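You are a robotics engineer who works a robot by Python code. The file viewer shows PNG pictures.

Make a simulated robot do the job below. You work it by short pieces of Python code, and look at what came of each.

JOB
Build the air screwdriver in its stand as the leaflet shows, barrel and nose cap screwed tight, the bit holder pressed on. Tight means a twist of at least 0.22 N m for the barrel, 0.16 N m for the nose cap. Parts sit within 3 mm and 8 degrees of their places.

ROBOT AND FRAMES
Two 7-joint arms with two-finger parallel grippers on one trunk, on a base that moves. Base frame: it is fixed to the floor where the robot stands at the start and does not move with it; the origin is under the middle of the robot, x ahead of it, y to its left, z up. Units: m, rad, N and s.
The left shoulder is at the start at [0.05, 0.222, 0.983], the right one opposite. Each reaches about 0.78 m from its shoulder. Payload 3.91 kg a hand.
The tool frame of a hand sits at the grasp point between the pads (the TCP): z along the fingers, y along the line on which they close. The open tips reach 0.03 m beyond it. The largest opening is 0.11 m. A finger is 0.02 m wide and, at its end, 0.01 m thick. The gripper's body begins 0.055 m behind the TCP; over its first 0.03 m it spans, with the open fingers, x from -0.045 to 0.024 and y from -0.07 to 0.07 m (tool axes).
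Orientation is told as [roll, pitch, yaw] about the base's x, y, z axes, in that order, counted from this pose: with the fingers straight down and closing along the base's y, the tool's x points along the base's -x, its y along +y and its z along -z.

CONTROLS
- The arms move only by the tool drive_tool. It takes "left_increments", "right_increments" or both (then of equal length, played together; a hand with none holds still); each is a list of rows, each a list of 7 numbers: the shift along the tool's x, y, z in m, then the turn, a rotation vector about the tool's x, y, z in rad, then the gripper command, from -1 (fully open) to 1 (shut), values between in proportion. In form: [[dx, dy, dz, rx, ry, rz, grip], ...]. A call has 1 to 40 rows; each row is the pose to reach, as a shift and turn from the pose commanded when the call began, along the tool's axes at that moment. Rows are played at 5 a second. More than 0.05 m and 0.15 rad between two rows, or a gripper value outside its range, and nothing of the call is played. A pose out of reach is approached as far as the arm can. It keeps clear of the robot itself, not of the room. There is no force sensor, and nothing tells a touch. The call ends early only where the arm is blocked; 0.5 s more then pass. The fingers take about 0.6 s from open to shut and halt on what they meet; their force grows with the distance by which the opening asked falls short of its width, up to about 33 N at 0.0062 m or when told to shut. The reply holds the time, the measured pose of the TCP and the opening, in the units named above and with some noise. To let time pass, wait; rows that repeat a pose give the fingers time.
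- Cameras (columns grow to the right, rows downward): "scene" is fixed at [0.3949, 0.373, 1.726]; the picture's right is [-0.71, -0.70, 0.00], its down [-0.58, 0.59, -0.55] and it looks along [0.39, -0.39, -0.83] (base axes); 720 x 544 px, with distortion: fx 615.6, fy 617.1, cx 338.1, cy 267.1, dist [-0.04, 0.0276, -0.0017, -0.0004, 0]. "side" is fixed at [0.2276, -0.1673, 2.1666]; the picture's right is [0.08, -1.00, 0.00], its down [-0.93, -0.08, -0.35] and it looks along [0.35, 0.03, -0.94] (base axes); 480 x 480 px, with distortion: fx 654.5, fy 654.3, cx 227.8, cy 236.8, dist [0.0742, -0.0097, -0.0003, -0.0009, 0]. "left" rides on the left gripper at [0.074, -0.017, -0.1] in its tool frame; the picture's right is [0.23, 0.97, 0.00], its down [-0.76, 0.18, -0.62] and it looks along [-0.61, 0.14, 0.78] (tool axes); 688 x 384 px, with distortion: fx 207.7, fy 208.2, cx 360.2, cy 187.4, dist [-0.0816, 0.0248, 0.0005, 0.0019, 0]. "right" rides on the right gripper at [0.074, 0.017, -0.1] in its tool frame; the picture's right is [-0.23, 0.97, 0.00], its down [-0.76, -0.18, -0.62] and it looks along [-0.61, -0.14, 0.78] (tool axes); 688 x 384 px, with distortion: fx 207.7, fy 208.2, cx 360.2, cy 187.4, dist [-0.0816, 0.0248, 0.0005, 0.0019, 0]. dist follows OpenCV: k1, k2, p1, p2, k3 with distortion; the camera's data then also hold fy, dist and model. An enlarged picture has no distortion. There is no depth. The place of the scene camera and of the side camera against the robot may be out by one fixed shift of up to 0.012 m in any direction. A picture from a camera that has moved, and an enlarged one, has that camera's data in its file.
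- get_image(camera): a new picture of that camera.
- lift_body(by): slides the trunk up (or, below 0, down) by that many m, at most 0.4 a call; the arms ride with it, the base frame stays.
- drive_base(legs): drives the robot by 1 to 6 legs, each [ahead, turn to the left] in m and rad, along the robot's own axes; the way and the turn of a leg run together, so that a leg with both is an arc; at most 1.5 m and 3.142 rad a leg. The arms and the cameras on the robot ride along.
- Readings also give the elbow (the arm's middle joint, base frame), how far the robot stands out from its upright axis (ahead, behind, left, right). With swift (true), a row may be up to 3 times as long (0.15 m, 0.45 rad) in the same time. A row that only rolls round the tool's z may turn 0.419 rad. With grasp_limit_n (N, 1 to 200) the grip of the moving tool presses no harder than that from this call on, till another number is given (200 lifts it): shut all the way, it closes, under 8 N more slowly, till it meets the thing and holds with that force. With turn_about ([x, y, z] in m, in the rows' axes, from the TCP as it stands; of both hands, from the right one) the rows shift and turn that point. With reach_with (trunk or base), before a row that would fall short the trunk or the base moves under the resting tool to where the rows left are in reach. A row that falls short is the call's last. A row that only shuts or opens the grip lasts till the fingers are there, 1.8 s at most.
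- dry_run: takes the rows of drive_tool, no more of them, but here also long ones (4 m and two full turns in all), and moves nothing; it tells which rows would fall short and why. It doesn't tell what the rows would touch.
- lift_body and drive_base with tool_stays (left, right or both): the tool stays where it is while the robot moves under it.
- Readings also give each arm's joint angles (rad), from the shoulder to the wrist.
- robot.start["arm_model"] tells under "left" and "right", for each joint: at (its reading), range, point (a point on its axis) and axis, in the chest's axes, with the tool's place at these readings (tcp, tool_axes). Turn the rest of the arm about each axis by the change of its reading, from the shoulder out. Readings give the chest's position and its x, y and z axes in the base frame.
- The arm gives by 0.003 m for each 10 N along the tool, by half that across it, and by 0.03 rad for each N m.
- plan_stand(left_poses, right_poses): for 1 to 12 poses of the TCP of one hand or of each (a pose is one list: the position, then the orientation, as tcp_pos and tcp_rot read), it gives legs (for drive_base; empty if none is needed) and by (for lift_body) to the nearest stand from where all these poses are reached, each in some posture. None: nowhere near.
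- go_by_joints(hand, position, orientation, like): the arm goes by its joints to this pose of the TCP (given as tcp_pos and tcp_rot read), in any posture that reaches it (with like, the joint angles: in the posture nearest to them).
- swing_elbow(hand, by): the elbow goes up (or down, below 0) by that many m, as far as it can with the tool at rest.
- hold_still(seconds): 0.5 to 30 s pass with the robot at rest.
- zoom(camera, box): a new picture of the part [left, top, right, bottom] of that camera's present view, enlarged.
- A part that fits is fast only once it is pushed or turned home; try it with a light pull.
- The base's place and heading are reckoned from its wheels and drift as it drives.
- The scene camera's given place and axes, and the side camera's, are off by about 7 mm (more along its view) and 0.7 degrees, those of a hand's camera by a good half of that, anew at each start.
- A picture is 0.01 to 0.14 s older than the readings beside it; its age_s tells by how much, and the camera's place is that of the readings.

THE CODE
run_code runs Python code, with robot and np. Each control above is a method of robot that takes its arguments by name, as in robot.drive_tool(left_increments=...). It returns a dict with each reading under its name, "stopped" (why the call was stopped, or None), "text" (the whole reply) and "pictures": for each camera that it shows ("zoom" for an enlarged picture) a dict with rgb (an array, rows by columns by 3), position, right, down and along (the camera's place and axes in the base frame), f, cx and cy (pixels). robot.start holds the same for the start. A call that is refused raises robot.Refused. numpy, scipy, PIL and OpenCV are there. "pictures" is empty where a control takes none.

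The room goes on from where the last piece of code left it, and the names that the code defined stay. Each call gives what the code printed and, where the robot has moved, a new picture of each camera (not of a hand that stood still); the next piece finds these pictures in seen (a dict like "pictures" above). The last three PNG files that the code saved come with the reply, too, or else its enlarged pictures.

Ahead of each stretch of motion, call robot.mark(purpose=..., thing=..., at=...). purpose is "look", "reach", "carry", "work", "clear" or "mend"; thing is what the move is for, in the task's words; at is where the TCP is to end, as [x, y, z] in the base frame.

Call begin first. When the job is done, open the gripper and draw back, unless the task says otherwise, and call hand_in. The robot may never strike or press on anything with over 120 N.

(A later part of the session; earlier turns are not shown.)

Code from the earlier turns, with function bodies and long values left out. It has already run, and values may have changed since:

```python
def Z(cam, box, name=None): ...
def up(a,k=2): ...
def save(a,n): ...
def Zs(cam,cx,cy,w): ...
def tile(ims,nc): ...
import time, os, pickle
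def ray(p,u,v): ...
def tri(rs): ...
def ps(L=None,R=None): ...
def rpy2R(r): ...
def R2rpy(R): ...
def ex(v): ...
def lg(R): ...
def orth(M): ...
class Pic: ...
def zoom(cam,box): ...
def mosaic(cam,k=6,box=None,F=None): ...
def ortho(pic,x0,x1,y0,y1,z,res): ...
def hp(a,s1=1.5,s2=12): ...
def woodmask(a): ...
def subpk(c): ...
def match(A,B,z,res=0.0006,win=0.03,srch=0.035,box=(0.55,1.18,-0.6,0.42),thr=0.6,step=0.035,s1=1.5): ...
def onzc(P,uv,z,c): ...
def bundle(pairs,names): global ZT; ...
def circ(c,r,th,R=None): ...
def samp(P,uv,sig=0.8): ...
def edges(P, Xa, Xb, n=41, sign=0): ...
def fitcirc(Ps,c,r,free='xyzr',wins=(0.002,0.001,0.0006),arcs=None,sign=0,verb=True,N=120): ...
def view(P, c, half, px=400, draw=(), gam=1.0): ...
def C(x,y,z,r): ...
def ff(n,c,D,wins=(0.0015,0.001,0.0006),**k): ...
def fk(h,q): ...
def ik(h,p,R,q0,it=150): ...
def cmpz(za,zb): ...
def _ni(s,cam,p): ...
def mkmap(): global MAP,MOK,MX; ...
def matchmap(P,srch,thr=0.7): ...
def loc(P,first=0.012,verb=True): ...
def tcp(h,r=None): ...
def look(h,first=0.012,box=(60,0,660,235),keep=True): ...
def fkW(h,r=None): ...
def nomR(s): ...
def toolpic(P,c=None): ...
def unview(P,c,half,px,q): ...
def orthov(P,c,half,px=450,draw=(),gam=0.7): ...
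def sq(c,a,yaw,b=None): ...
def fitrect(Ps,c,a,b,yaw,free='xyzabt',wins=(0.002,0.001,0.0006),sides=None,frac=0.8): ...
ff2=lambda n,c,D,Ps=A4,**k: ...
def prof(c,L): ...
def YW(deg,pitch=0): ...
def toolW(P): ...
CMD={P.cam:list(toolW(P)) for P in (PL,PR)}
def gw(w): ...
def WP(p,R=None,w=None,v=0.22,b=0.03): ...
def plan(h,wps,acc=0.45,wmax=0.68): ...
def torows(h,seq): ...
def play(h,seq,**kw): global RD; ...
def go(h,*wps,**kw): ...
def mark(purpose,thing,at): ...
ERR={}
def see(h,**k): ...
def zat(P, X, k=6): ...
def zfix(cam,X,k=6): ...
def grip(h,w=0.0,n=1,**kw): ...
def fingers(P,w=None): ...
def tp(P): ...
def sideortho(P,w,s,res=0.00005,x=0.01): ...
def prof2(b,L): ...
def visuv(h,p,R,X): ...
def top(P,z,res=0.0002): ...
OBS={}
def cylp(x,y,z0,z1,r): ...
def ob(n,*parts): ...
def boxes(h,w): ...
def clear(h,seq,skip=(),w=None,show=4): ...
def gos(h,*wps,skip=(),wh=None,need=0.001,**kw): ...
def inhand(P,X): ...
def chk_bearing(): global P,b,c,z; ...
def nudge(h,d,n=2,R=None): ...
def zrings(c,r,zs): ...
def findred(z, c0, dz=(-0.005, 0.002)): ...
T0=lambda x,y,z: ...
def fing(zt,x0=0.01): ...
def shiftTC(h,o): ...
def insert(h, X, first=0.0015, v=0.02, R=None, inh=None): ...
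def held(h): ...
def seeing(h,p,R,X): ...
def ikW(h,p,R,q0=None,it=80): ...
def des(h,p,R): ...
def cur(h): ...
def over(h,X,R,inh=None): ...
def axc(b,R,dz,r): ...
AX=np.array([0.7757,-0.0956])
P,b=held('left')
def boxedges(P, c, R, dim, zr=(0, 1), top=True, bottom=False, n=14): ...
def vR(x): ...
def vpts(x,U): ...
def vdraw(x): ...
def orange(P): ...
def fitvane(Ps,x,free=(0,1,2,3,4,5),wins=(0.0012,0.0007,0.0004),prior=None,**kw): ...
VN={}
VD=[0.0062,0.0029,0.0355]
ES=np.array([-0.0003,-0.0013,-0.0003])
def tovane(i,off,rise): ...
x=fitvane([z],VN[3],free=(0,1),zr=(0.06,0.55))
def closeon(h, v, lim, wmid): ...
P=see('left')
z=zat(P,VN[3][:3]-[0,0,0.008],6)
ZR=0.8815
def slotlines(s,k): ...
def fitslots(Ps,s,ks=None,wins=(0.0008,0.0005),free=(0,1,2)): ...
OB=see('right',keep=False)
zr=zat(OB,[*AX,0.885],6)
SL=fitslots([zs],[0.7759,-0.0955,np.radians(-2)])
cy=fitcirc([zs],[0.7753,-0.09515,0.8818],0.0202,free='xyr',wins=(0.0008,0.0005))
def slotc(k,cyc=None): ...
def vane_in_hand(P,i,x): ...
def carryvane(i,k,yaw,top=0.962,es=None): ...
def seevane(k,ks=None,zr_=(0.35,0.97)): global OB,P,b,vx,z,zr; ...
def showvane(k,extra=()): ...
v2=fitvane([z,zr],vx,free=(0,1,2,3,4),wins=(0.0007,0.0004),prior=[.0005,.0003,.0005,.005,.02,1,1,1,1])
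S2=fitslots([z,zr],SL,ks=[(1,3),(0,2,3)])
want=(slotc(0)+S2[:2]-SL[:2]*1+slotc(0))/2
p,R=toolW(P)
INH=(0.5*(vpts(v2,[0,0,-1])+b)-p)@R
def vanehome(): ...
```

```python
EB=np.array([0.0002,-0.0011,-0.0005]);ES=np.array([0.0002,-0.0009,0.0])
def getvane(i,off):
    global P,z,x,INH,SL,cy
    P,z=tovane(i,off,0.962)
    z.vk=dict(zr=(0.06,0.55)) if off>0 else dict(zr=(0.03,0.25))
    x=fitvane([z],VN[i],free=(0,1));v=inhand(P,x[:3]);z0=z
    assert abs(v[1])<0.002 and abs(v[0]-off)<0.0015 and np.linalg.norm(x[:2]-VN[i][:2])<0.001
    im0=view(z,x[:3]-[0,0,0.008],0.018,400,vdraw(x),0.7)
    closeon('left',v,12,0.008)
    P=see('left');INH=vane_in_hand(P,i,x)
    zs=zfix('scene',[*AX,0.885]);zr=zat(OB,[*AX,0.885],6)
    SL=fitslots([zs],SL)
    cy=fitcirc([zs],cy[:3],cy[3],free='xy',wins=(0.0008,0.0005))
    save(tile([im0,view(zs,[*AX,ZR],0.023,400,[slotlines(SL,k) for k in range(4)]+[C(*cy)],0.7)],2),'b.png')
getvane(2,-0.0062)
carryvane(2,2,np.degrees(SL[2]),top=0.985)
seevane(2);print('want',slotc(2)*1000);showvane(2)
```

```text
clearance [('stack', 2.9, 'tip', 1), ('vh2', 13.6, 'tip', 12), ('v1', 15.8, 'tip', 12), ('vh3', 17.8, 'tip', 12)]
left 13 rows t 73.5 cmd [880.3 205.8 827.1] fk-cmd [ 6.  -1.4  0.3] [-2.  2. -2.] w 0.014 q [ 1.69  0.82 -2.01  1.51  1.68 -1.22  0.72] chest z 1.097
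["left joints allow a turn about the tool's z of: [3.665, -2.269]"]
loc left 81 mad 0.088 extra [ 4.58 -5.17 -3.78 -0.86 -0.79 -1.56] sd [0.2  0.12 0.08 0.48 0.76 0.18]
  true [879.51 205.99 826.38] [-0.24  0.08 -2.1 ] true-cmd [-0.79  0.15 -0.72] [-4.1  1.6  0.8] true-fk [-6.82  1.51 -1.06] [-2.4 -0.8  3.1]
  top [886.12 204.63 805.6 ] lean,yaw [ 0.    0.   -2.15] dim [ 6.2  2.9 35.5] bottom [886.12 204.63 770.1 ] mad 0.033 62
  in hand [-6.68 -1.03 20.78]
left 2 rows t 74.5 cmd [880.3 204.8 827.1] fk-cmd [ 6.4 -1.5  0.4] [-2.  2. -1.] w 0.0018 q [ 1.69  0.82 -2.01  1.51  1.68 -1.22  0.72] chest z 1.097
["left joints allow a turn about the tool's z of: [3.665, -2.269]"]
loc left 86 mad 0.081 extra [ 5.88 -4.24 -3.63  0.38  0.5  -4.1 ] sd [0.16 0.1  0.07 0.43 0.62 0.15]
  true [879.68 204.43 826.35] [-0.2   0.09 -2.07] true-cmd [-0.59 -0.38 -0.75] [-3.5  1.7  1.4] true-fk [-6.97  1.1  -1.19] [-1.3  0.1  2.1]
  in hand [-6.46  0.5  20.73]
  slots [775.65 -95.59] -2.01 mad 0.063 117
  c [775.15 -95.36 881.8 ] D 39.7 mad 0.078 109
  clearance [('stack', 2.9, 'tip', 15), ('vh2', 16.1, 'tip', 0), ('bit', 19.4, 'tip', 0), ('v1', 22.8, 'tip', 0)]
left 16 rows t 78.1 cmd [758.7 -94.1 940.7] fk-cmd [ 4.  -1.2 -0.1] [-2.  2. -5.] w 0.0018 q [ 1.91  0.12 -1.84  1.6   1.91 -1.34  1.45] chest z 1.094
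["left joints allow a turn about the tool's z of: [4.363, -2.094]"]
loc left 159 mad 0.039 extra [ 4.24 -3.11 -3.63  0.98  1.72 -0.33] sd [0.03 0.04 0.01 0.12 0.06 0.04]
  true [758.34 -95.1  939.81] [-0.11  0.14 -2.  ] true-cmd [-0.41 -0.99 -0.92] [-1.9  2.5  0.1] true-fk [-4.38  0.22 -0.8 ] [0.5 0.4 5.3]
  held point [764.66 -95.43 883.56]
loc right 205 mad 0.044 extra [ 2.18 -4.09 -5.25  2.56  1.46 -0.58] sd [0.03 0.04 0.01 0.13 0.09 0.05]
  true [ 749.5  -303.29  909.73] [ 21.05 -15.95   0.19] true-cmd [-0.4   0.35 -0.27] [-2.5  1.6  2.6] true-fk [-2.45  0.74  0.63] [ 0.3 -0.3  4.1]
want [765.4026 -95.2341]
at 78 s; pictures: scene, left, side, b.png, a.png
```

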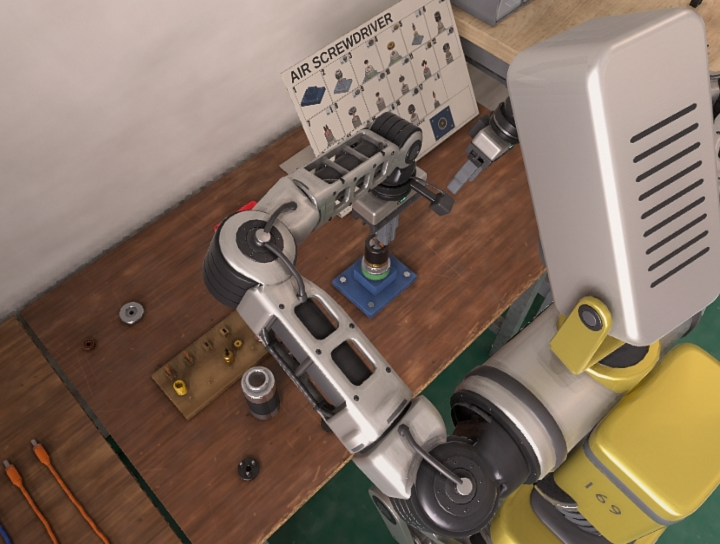

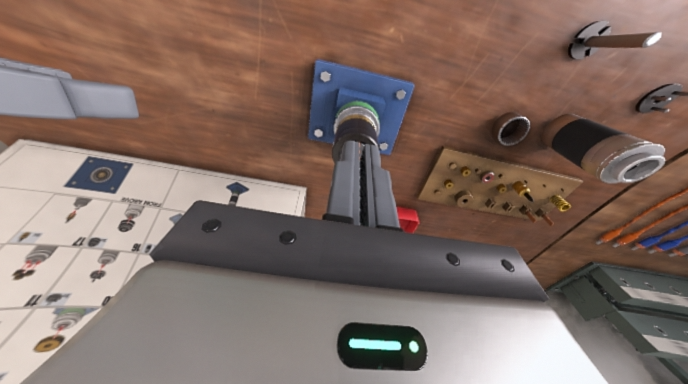

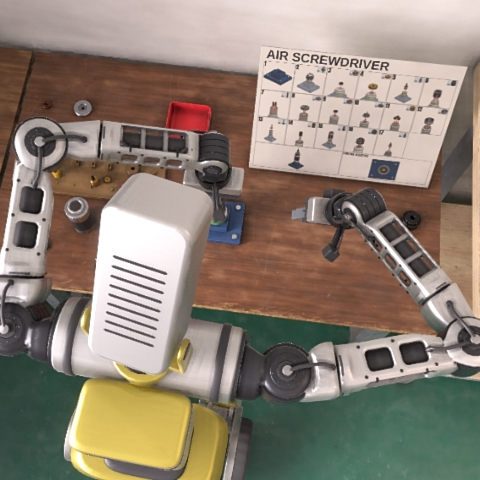

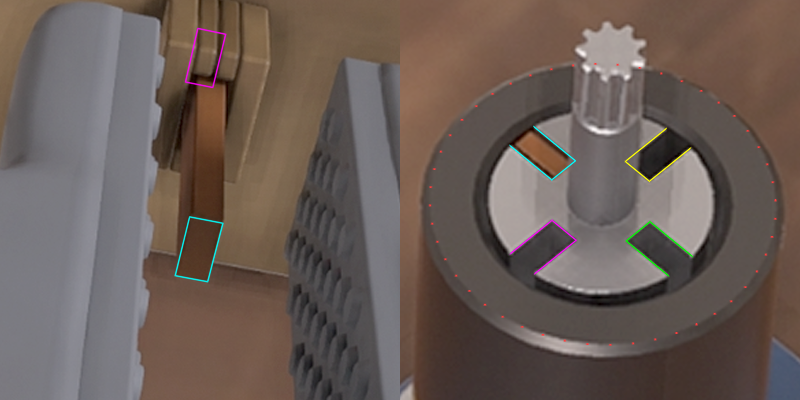

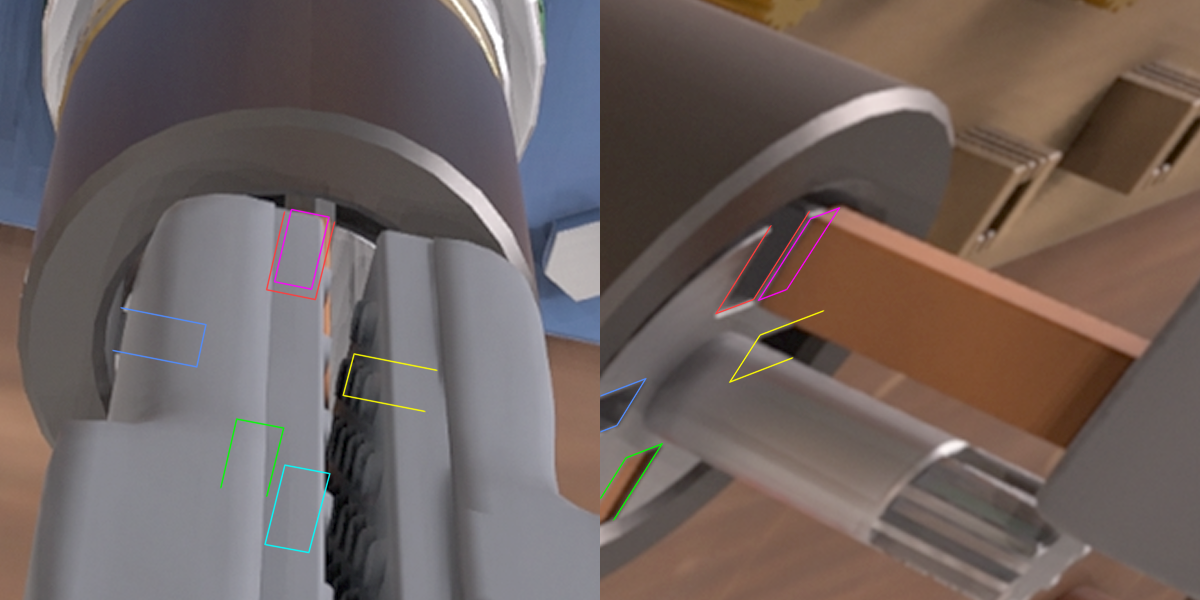

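```python
def putvane(k,views,oks):
    global INH,want
    v2=fitvane(views,vx,free=(0,1,2,3,4),wins=(0.0007,0.0004),prior=[.0005,.0003,.0005,.005,.02,1,1,1,1])
    want=slotc(k)+[0.0001,0.00005];print('want',want*1000)
    p,R=toolW(P);INH=(0.5*(vpts(v2,[0,0,-1])+b)-p)@R
    e0=ERR['left'][0][2]
    insert('left',[*want,ZR-0.0025],first=min(0.0012,max(0,b[2]-ZR-0.0018)),v=0.011)
    seevane(k);showvane(k)
    return ERR['left'][0][2]-e0<0.001
zr.vk=dict(zr=(0.45,0.97),top=False,bottom=True)
ok=putvane(2,[zr],None);print(ok)
if ok:
    os.replace('a.png','b.png');vanehome()
```

```text
top [ 757.49 -109.48  926.01] lean,yaw [-0.11  0.23 -2.  ] dim [ 6.2  2.9 35.5] bottom [ 757.35 -109.55  890.51] mad 0.058 62
want [765.5026 -95.1841]
left 5 rows t 79.3 cmd [763.2 -86.8 932.7] fk-cmd [ 5.9 -1.5  5.1] [-5. -1. -5.] w 0.0018 q [ 1.9   0.15 -1.85  1.61  1.9  -1.34  1.44] chest z 1.0935
["left joints allow a turn about the tool's z of: [4.363, -2.094]"]
loc left 163 mad 0.037 extra [ 4.55 -3.14 -2.33 -0.07  1.94 -0.93] sd [0.03 0.03 0.01 0.11 0.06 0.04]
  true [763.02 -88.06 937.89] [-0.22 -0.07 -2.01] true-cmd [-0.22 -1.25  5.2 ] [-4.  -1.1  0. ] true-fk [-6.09  0.21  0.06] [1.5 0.2 5. ]
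  held point [765.88 -95.56 885.14]
loc right 203 mad 0.045 extra [ 2.1  -4.06 -5.18  2.73  1.6  -0.54] sd [0.03 0.04 0.02 0.14 0.1  0.06]
  true [ 749.03 -303.16  910.05] [ 21.04 -15.99   0.19] true-cmd [-0.88  0.47  0.05] [-2.6  0.8  2.6] true-fk [-3.99  1.06  1.1 ] [2. 1. 4.]
False
at 79 s; pictures: scene, left, side, a.png
```

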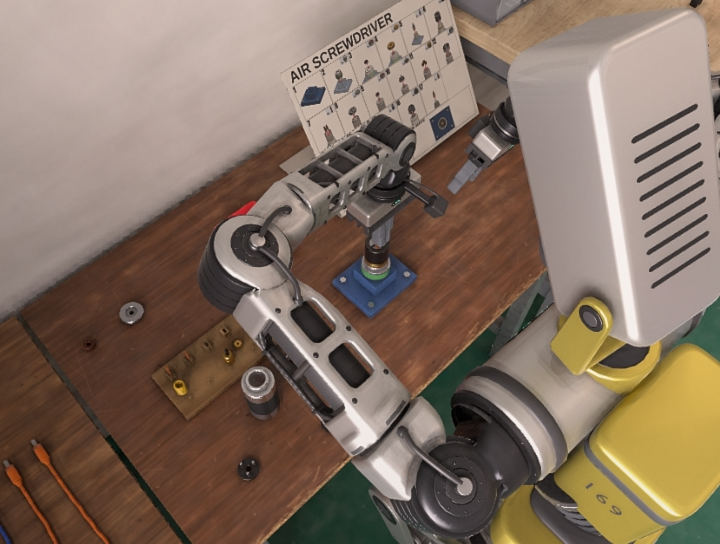

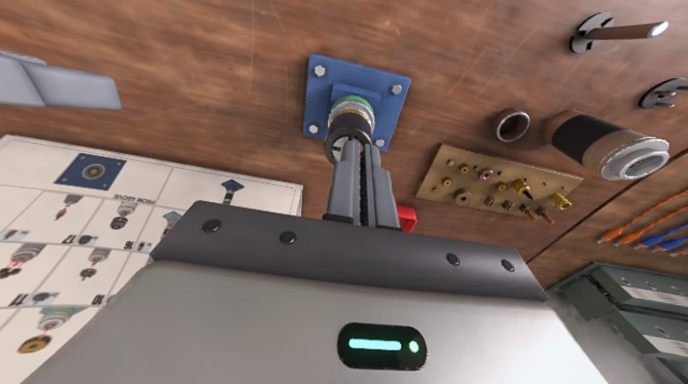

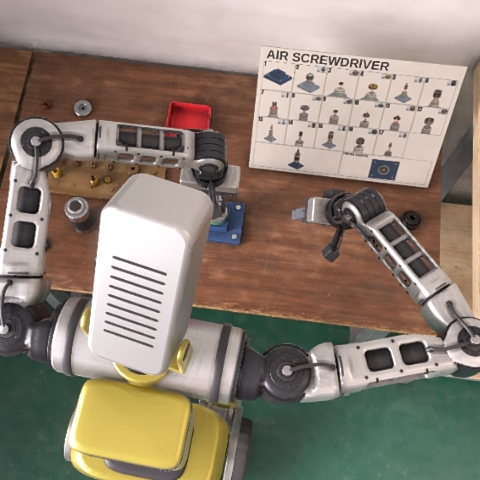

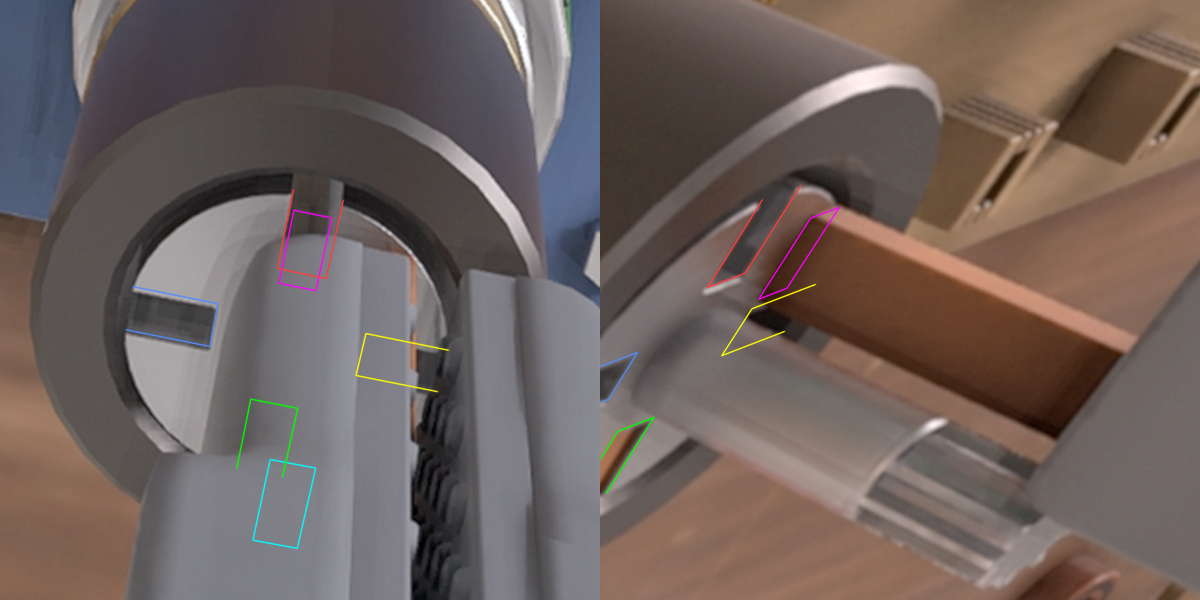

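```python
INH=np.array([-0.00646,0,0.05623])
c0=CMD['left'][0].copy();R=CMD['left'][1]
tgt=np.array([0.7594,-0.0940,0.9412])
mark('mend','vane',tgt)
play('left',[(c0+[-0.0008,0,0.005],R,1.),(c0+[-0.002,0,0.0095],R,1.),(np.array([0.7598,-0.0915,0.9422]),R,1.),(tgt,R,1.)])
seevane(2)
zs=zfix('scene',[*AX,0.885])
S2=fitslots([zr,z],SL,ks=[(0,1,2,3),(1,3)])
showvane(2,(zs,))
```

```text
left 4 rows t 80.4 cmd [759.4 -94.  941.2] fk-cmd [ 6.  -1.6 -0.2] [-1.  3. -5.] w 0.0018 q [ 1.91  0.13 -1.84  1.6   1.91 -1.35  1.45] chest z 1.0936
["left joints allow a turn about the tool's z of: [4.363, -2.094]"]
loc left 164 mad 0.038 extra [ 5.3  -3.79 -3.16 -0.15  2.01 -2.36] sd [0.03 0.04 0.01 0.11 0.06 0.04]
  true [759.54 -94.97 940.54] [-0.1   0.13 -2.01] true-cmd [ 0.14 -0.97 -0.66] [-1.7  2.3  0.1] true-fk [-5.88  0.59 -0.45] [-0.7 -0.5  4.9]
  held point [765.87 -95.29 884.3 ]
loc right 205 mad 0.04 extra [ 2.17 -4.09 -5.26  2.61  1.52 -0.59] sd [0.03 0.04 0.01 0.12 0.08 0.05]
  true [ 749.49 -303.29  909.84] [ 21.05 -15.95   0.19] true-cmd [-0.42  0.34 -0.16] [-2.5  1.6  2.6] true-fk [-4.25  1.65  0.6 ] [1.7 0.1 3.9]
  slots [775.93 -95.5 ] -2.9 mad 0.162 163
at 80 s; pictures: scene, left, side, a.png
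```

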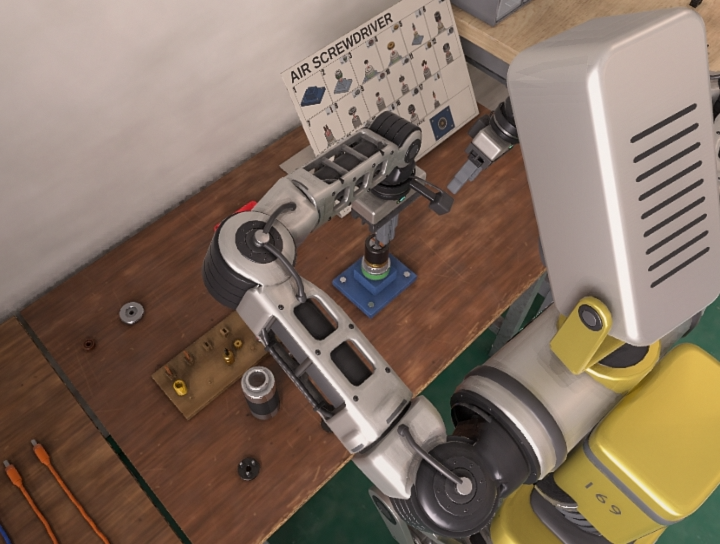

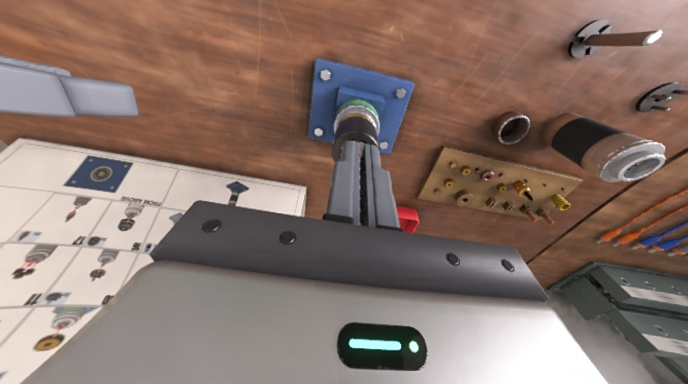

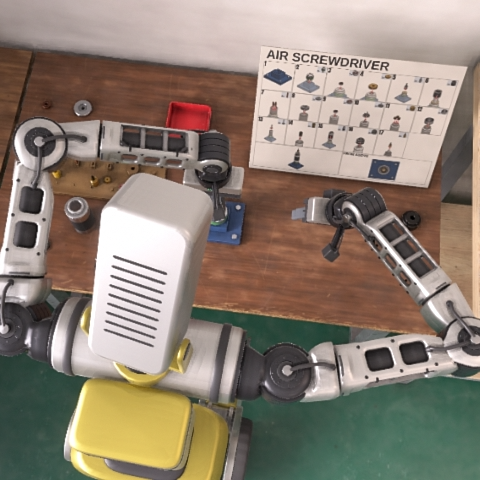

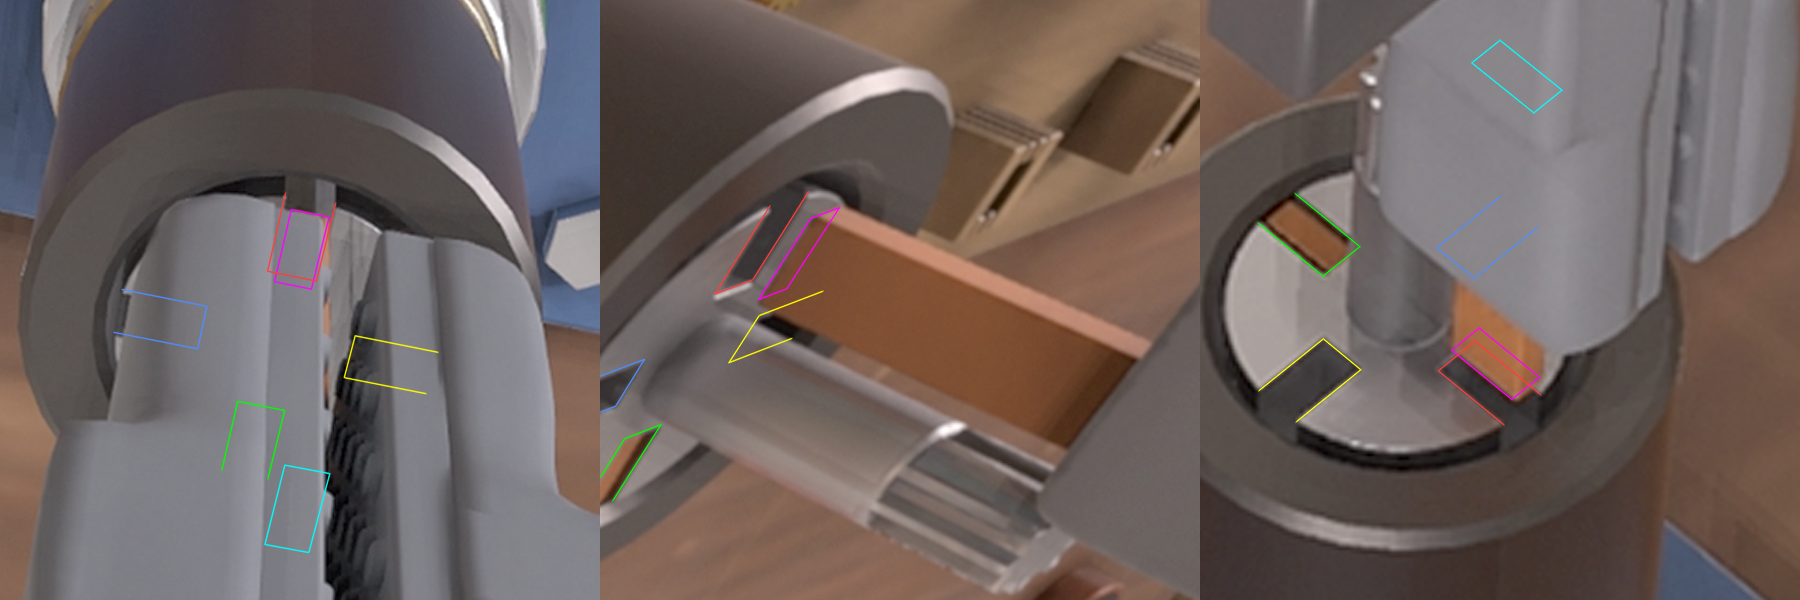

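```python
SL=fitslots([zs,zr],SL,ks=[(0,1),(2,)])
def putvane(k,views):
    global INH,want
    v2=fitvane(views,vx,free=(0,1,2,3,4),wins=(0.0007,0.0004),prior=np.array([.0003,.0002,.0003,.003,.02,1,1,1,1])*0.3)
    vb=vpts(v2,[0,0,-1]);assert np.linalg.norm(vb-b)<0.001,'fit too far from the model'
    want=slotc(k)+[0.0001,0.00005];print('want',want*1000);assert np.linalg.norm(want-b[:2])<0.0025
    p,R=toolW(P);INH=(0.5*(vb+b)-p)@R
    e0=ERR['left'][0][2]
    insert('left',[*want,ZR-0.0025],first=min(0.0012,max(0,b[2]-ZR-0.0018)),v=0.011)
    seevane(k);showvane(k)
    return ERR['left'][0][2]-e0<0.001
zr.vk=dict(zr=(0.45,0.97),top=False,bottom=True);zs.vk=dict(zr=(0.85,0.97),top=False,bottom=True)
mark('carry','vane',[0.759,-0.095,0.9136])
ok=putvane(2,[zr,zs]);print(ok)
if ok:
    os.replace('a.png','b.png');vanehome()
```

```text
slots [775.61 -95.49] -2.83 mad 0.086 89
  top [766.18 -94.88 919.79] lean,yaw [-0.09  0.77 -2.01] dim [ 6.2  2.9 35.5] bottom [765.7  -94.93 884.29] mad 0.13 108
want [765.4901 -94.9293]
left 3 rows t 81.3 cmd [759.1 -93.8 935.9] fk-cmd [ 6.4 -2.2 -0.5] [-2.  2. -6.] w 0.0018 q [ 1.9   0.12 -1.84  1.6   1.9  -1.34  1.45] chest z 1.0936
["left joints allow a turn about the tool's z of: [4.363, -2.094]"]
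loc left 159 mad 0.04 extra [ 3.71 -3.1  -2.64  1.3   2.01  0.66] sd [0.03 0.04 0.01 0.13 0.07 0.04]
  true [759.82 -94.97 935.27] [-0.14  0.1  -2.01] true-cmd [ 0.71 -1.16 -0.63] [-2.5  1.9 -0.1] true-fk [-5.66  1.07 -0.16] [0.  0.  6.4]
  held point [766.09 -95.16 879.03]
loc right 206 mad 0.042 extra [ 2.03 -4.01 -5.26  2.74  1.64 -0.53] sd [0.03 0.04 0.01 0.14 0.09 0.05]
  true [ 749.5  -303.32  909.71] [ 21.06 -15.93   0.19] true-cmd [-0.41  0.31 -0.29] [-2.3  1.9  2.7] true-fk [-3.85  1.6   1.21] [ 1.7 -1.7  3.9]
True
left 4 rows t 82.4 cmd [759.1 -93.8 914.2] fk-cmd [ 5.5 -1.5 -1. ] [-1.  4. -6.] w 0.0018 q [ 1.87  0.12 -1.89  1.61  1.88 -1.29  1.46] chest z 1.0935
["left joints allow a turn about the tool's z of: [4.363, -2.094]"]
left 1 rows t 83.0 cmd [759.1 -93.8 914.2] fk-cmd [ 5.5 -1.5 -1. ] [-1.  4. -6.] w 0.01 q [ 1.87  0.12 -1.89  1.61  1.88 -1.29  1.46] chest z 1.0935
["left joints allow a turn about the tool's z of: [4.363, -2.094]"]
at 83 s; pictures: scene, left, side, b.png, a.png
```

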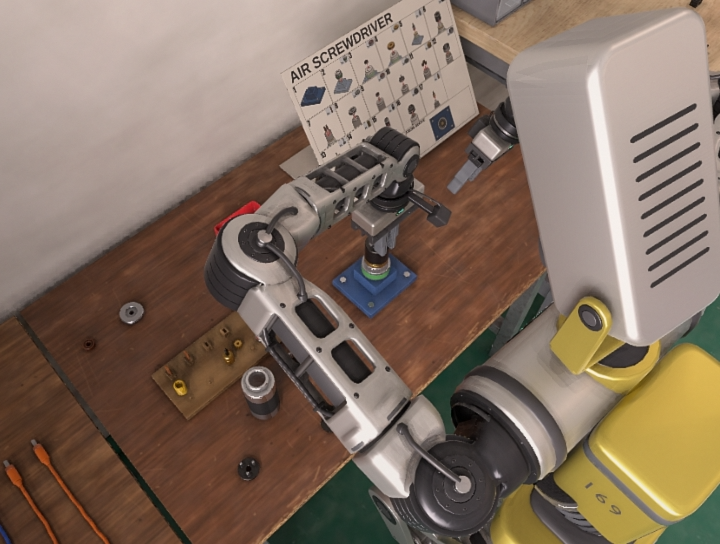

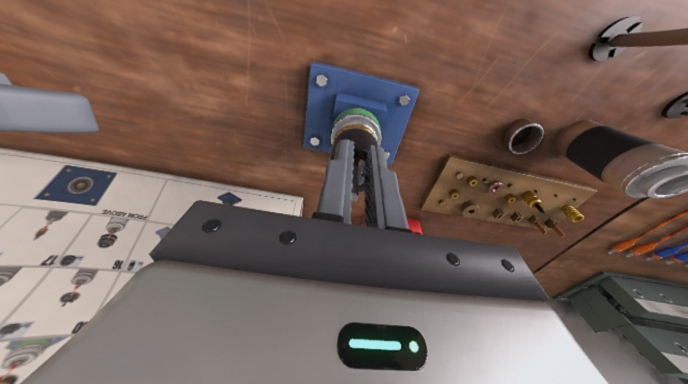

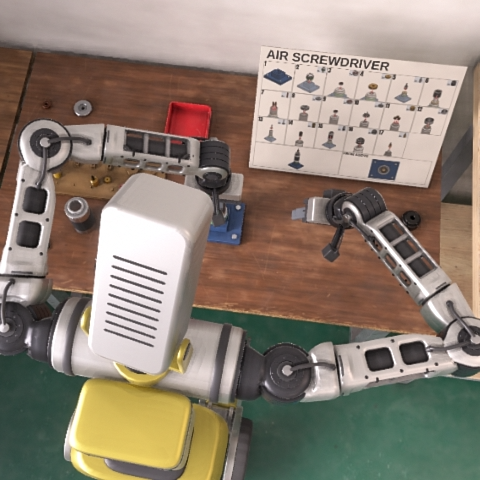

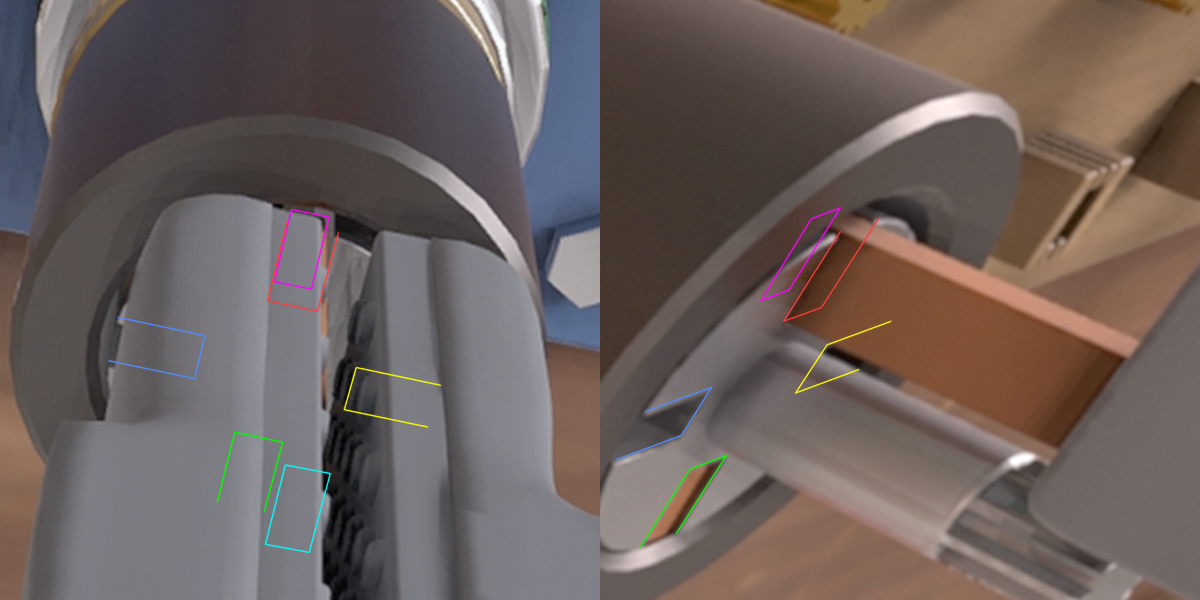

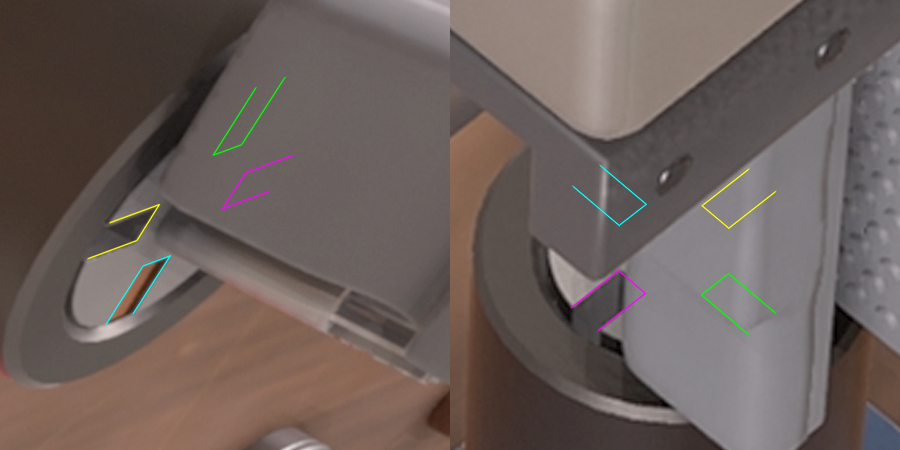

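```python
HELD={'left':None,'right':None}
_boxes=boxes
def boxes(h,w): return _boxes(h,w)+([('held',)+HELD[h]] if HELD[h] else [])
def hold(h,inh=None,half=None,L=None):
    HELD[h]=None if inh is None else ([inh[0]-half[0],inh[1]-half[1],inh[2]-L],[inh[0]+half[0],inh[1]+half[1],inh[2]])
def carryvane(i,k,yaw,top=0.962,bl=0.015):
    ERR['left']=(ES,np.zeros(3));R=YW(yaw)
    p1,R1=over('left',[*slotc(k),ZR+0.003],R);c0=CMD['left'][0]
    mark('carry','vane',p1-[0,0,0.027]);OBS.pop('v%d'%i,None);hold('left',INH,(0.0032,0.0015),0.0355)
    gos('left',WP(c0+[0,0,0.016],v=0.06,b=0),WP([c0[0],c0[1],top-0.005],YW(-2.15+0.15*(yaw+2.15)),v=0.22,b=0.085),WP([p1[0],p1[1],top],R1,b=bl),WP(p1,v=0.08),wh=0.003,need=0.0005,skip=['vh%d'%i]);hold('left')
getvane(1,0.0062)
print(np.degrees(SL[2]))
carryvane(1,3,np.degrees(SL[2])-90,top=0.988,bl=0.022)
seevane(3);print('want',slotc(3)*1000);zs=zfix('scene',[*AX,0.885]);showvane(3,(zs,))
```

```text
clearance [('stack', 3.6, 'tip', 1), ('vh1', 13.6, 'tip', 13), ('v0', 15.9, 'tip', 13), ('vh2', 17.6, 'tip', 13)]
left 14 rows t 86.3 cmd [894.2 243.1 827.1] fk-cmd [ 7.3 -0.7 -1.6] [ 1.  5. -6.] w 0.0145 q [ 1.7   0.85 -2.03  1.42  1.72 -1.23  0.58] chest z 1.0931
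["left joints allow a turn about the tool's z of: [3.491, -2.443]"]
loc left 88 mad 0.08 extra [ 3.9  -5.03 -5.04 -1.04  1.95 -1.34] sd [0.14 0.11 0.03 0.49 0.49 0.12]
  true [894.33 243.16 826.46] [-0.03  0.13 -2.21] true-cmd [ 0.13  0.09 -0.64] [-0.4  2.4 -1.1] true-fk [-7.14  0.74  1.01] [-1.8 -2.8  4.6]
  top [887.73 242.45 805.6 ] lean,yaw [ 0.    0.   -2.15] dim [ 6.2  2.9 35.5] bottom [887.73 242.45 770.1 ] mad 0.066 62
  in hand [ 6.52 -0.95 20.88]
left 2 rows t 87.4 cmd [894.2 242.1 827.1] fk-cmd [ 7.5 -1.7 -1.1] [ 0.  4. -7.] w 0.002 q [ 1.7   0.85 -2.03  1.42  1.72 -1.23  0.59] chest z 1.0931
["left joints allow a turn about the tool's z of: [3.491, -2.443]"]
loc left 98 mad 0.092 extra [ 4.92 -4.95 -4.55 -1.3   0.39 -0.81] sd [0.16 0.12 0.05 0.54 0.61 0.14]
  true [894.19 241.45 826.11] [-0.04  0.15 -2.25] true-cmd [ 0.03 -0.67 -0.99] [-0.6  2.6 -1.8] true-fk [-7.47  1.04  0.11] [-0.8 -1.5  5. ]
  in hand [ 6.44  0.77 20.53]
  slots [775.7  -95.61] -2.2 mad 0.066 117
  c [775.2  -95.41 881.8 ] D 39.7 mad 0.091 110
-2.197053958424019
  clearance [('stack', 1.6, 'tip', 18), ('vh2', 22.9, 'tip', 0), ('v0', 22.9, 'tip', 0), ('vh0', 26.1, 'tip', 0)]
left 19 rows t 91.6 cmd [ 774.9 -111.1  940.5] fk-cmd [ 6.1 -2.  -0.3] [ 0. -1. -1.] w 0.002 q [ 1.83  0.08 -1.76  1.48  1.84 -1.43 -0.15] chest z 1.0935
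["left joints allow a turn about the tool's z of: [2.793, -3.665]"]
loc left 86 mad 0.032 extra [-2.07  0.67 -0.7   0.81  2.28 -1.94] sd [0.03 0.06 0.02 0.17 0.09 0.05]
  true [ 774.69 -112.59  940.18] [  0.02  -0.08 -92.  ] true-cmd [-0.18 -1.54 -0.35] [-1.4 -0.2  3.5] true-fk [-6.25  0.48 -0.04] [-1.8  1.3  4.5]
  held point [ 774.93 -106.23  884.14]
loc right 205 mad 0.047 extra [ 2.08 -4.17 -5.24  2.45  1.77 -0.56] sd [0.03 0.04 0.02 0.15 0.1  0.06]
  true [ 749.47 -303.32  909.76] [ 21.06 -15.96   0.19] true-cmd [-0.44  0.31 -0.24] [-2.4  1.4  2.7] true-fk [-4.61  1.57 -0.05] [1.6 1.7 3.9]
want [ 775.3178 -105.515 ]
at 92 s; pictures: scene, left, side, b.png, a.png
```

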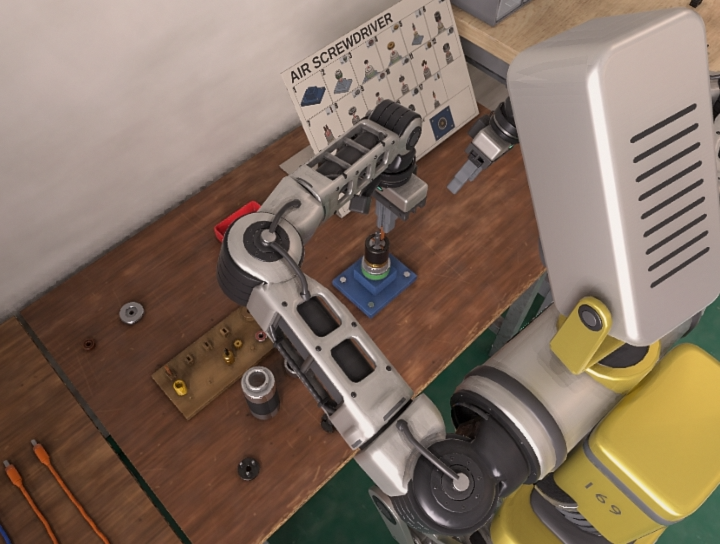

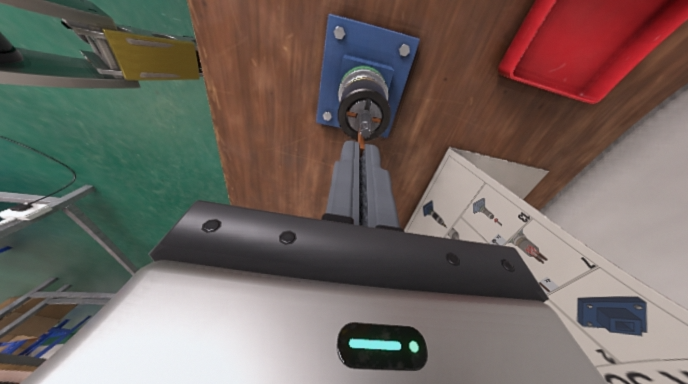

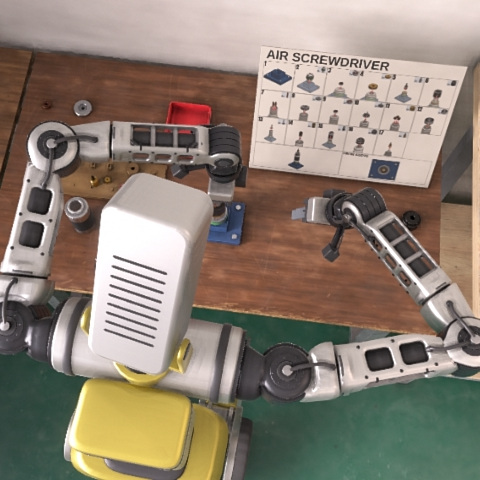

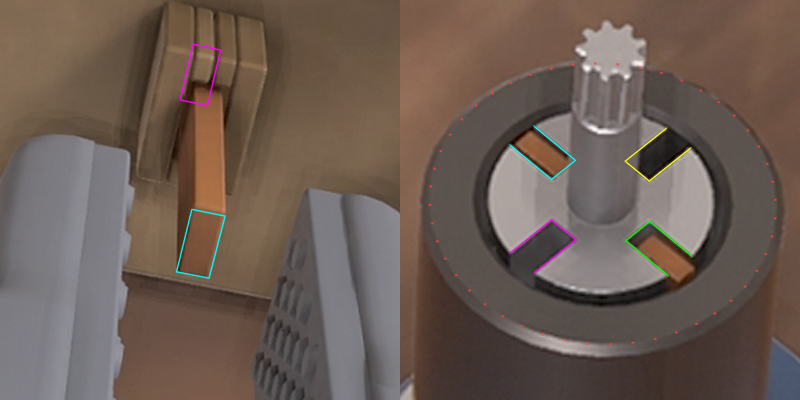

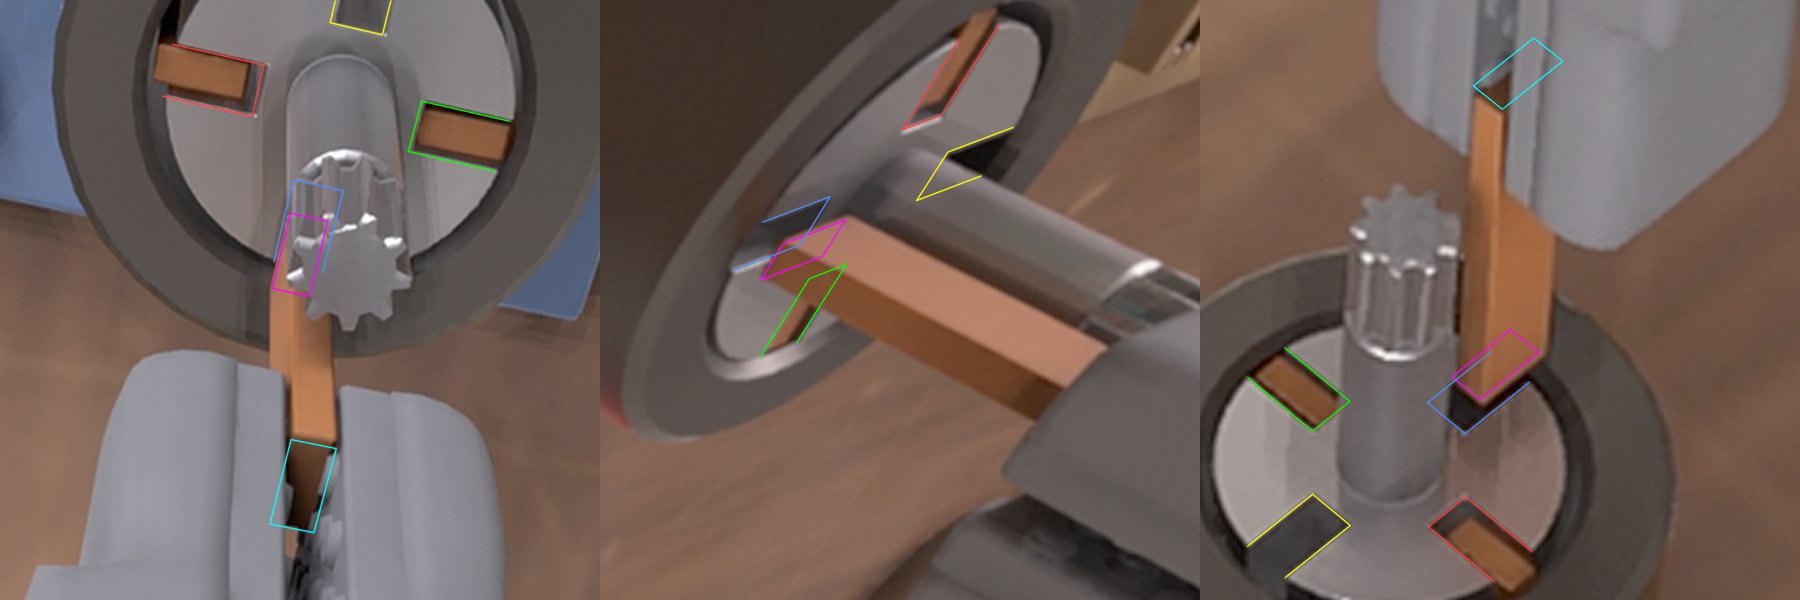

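```python
vx[6]=0.0066;VD[0]=0.0066
zr.vk=dict(zr=(0.5,0.97),top=False,bottom=True);zs.vk=dict(zr=(0.55,0.97),top=False,bottom=True)
ok=putvane(3,[zr,zs]);print(ok)
if ok:
    os.replace('a.png','c.png');vanehome()
```

```text
top [ 774.9  -106.3   919.41] lean,yaw [ -0.1    0.91 -92.  ] dim [ 6.6  2.9 35.5] bottom [ 774.33 -106.36  883.91] mad 0.141 119
want [ 775.4178 -105.465 ]
left 3 rows t 92.6 cmd [ 775.7 -110.2  935.5] fk-cmd [ 6.  -2.  -0.4] [ 0. -1. -3.] w 0.002 q [ 1.82  0.08 -1.77  1.48  1.84 -1.42 -0.15] chest z 1.0935
["left joints allow a turn about the tool's z of: [2.793, -3.665]"]
loc left 92 mad 0.035 extra [-2.01 -0.6   0.45  0.58  2.61 -0.04] sd [0.03 0.06 0.02 0.2  0.09 0.05]
  true [ 775.89 -111.3   934.68] [  0.01  -0.07 -92.  ] true-cmd [ 0.24 -1.08 -0.82] [-1.3 -0.1  3.4] true-fk [-5.73  0.97 -0.41] [-1.5  0.9  6.4]
  held point [ 775.83 -104.99  878.53]
loc right 204 mad 0.043 extra [ 2.09 -4.08 -5.28  2.74  1.66 -0.52] sd [0.03 0.04 0.01 0.14 0.09 0.05]
  true [ 749.46 -303.35  909.71] [ 21.06 -15.94   0.19] true-cmd [-0.45  0.29 -0.29] [-2.3  1.9  2.6] true-fk [-4.28  1.61  0.54] [2.  0.3 3.9]
True
left 4 rows t 93.8 cmd [ 775.7 -110.2  914.4] fk-cmd [ 5.3 -2.8 -0.5] [-1.  0. -4.] w 0.002 q [ 1.78  0.07 -1.79  1.48  1.8  -1.39 -0.14] chest z 1.0935
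["left joints allow a turn about the tool's z of: [2.793, -3.665]"]
left 1 rows t 94.4 cmd [ 775.7 -110.2  914.4] fk-cmd [ 5.5 -2.5 -0.8] [-0.  0. -4.] w 0.0101 q [ 1.78  0.07 -1.79  1.48  1.8  -1.39 -0.14] chest z 1.0935
["left joints allow a turn about the tool's z of: [2.793, -3.665]"]
at 94 s; pictures: scene, left, side, c.png, a.png
```

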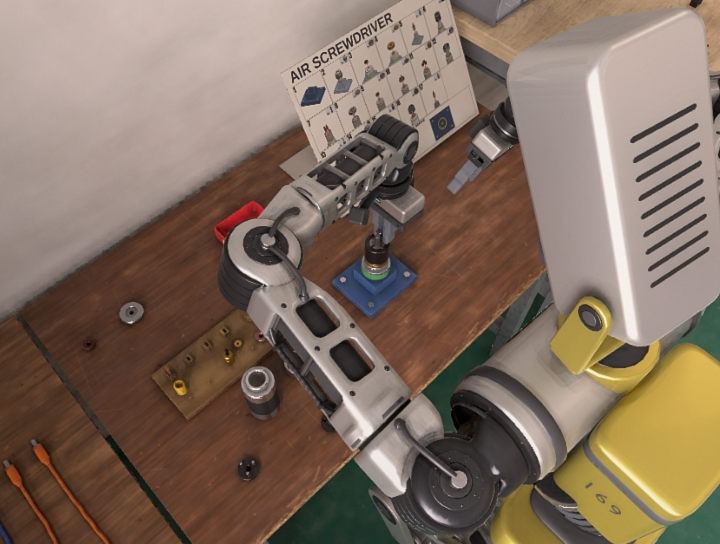

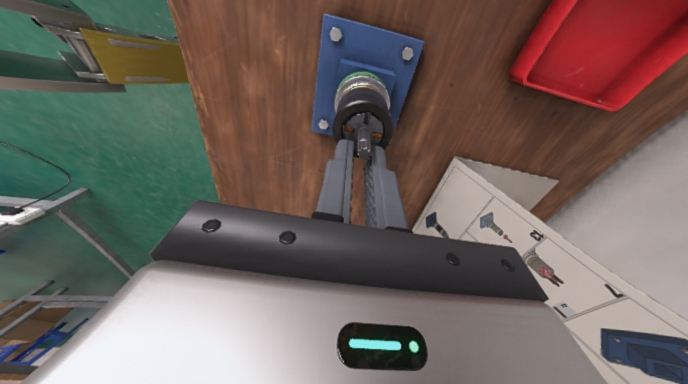

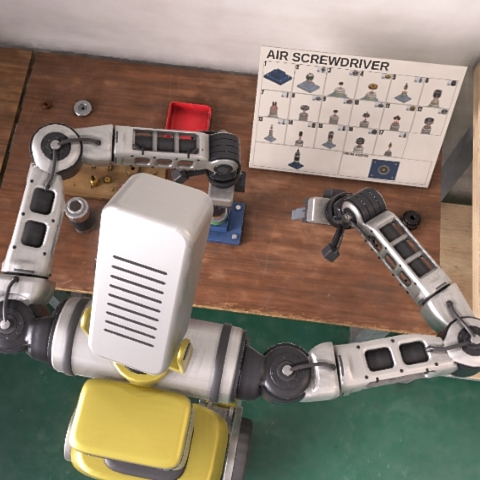

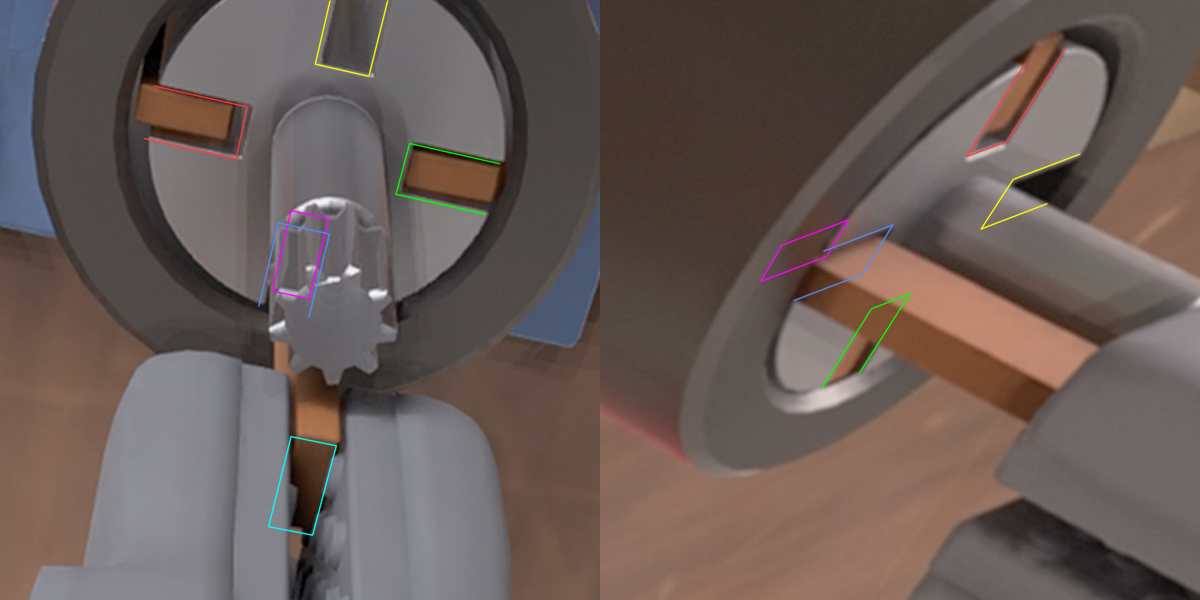

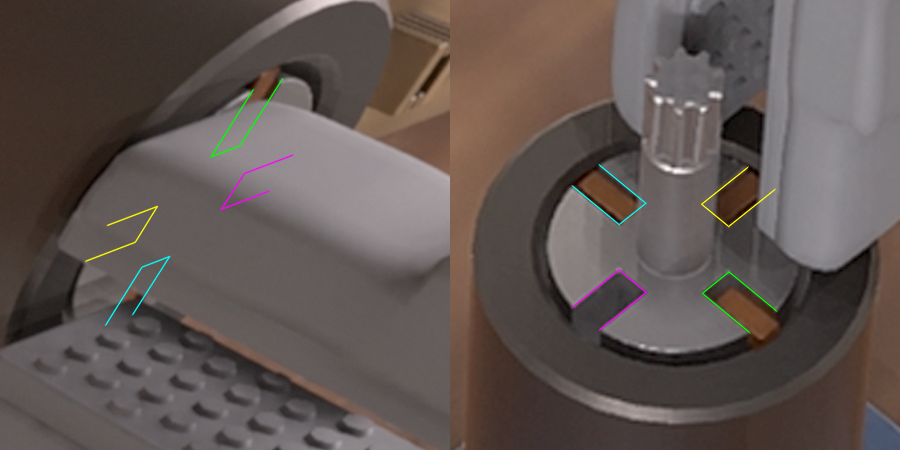

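```python
EB=np.array([-0.0002,-0.0003,-0.0007]);ES=np.array([0.0001,-0.0012,-0.0005])
getvane(0,-0.0062)
carryvane(0,1,np.degrees(SL[2])-90,top=0.965,bl=0.018)
seevane(1);print('want',slotc(1)*1000);zs=zfix('scene',[*AX,0.885]);showvane(1,(zs,))
```

```text
clearance [('stack', 2.6, 'tip', 1), ('spring', 10.7, 'tip', 17), ('vh0', 13.8, 'tip', 17), ('vh1', 17.1, 'tip', 17)]
left 18 rows t 98.6 cmd [883.6 280.6 827.3] fk-cmd [ 6.7 -0.4 -0. ] [ 5.  1. -3.] w 0.0143 q [ 1.71  0.95 -2.05  1.45  1.7  -1.22  0.52] chest z 1.0979
["left joints allow a turn about the tool's z of: [3.491, -2.443]"]
loc left 83 mad 0.064 extra [ 4.81 -4.88 -4.01 -1.71  1.2  -2.87] sd [0.09 0.11 0.03 0.54 0.33 0.11]
  true [883.37 280.09 826.88] [ 0.21 -0.09 -2.04] true-cmd [-0.24 -0.49 -0.42] [ 3.6 -1.6  2. ] true-fk [-6.95 -0.09 -0.39] [-1.8 -2.6  4.7]
  top [888.89 280.25 805.6 ] lean,yaw [ 0.    0.   -2.15] dim [ 6.2  2.9 35.5] bottom [888.89 280.25 770.1 ] mad 0.036 62
  in hand [-5.48  0.27 21.29]
left 2 rows t 99.6 cmd [883.6 280.9 827.3] fk-cmd [ 7.4 -0.2  1. ] [ 0.  3. -1.] w 0.0019 q [ 1.71  0.95 -2.05  1.44  1.7  -1.22  0.52] chest z 1.0979
["left joints allow a turn about the tool's z of: [3.491, -2.443]"]
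loc left 93 mad 0.071 extra [ 4.41 -5.01 -5.23 -1.85  2.14 -2.44] sd [0.11 0.12 0.03 0.58 0.43 0.12]
  true [883.5  280.26 826.87] [-0.05  0.18 -1.99] true-cmd [-0.11 -0.59 -0.43] [-0.8  3.2  2.9] true-fk [-7.56 -0.35 -1.38] [-1.2  0.3  3.9]
  in hand [-5.46  0.19 21.25]
  slots [775.7  -95.61] -2.07 mad 0.065 119
  c [775.2  -95.38 881.8 ] D 39.7 mad 0.079 114
  clearance [('stack', 2.8, 'tip', 16), ('spring', 10.0, 'tip', 0), ('vh1', 23.2, 'tip', 0), ('pegs', 44.3, 'tip', 0)]
left 17 rows t 103.5 cmd [776.2 -78.9 941.8] fk-cmd [ 5.4 -2.7  1. ] [-6.  3. -2.] w 0.0021 q [ 1.83  0.18 -1.76  1.58  1.83 -1.43 -0.15] chest z 1.096
["left joints allow a turn about the tool's z of: [2.793, -3.665]"]
loc left 89 mad 0.027 extra [-2.59 -0.21 -0.27 -0.04  2.83 -2.38] sd [0.03 0.05 0.02 0.15 0.07 0.04]
  true [776.49 -79.86 942.15] [ -0.15  -0.38 -91.78] true-cmd [ 0.33 -1.    0.4 ] [-6.6  2.8  5.1] true-fk [-5.1   1.73 -0.61] [-0.3  0.3  6.7]
  held point [776.17 -85.69 885.44]
loc right 206 mad 0.043 extra [ 2.16 -4.05 -5.24  2.77  1.56 -0.61] sd [0.03 0.04 0.01 0.14 0.09 0.05]
  true [ 749.52 -303.2   909.83] [ 21.05 -15.94   0.2 ] true-cmd [-0.39  0.44 -0.17] [-2.5  1.7  2.7] true-fk [-3.77  1.43 -0.12] [0.2 0.8 4.6]
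want [776.062 -85.511]
at 103 s; pictures: scene, left, side, b.png, a.png
```

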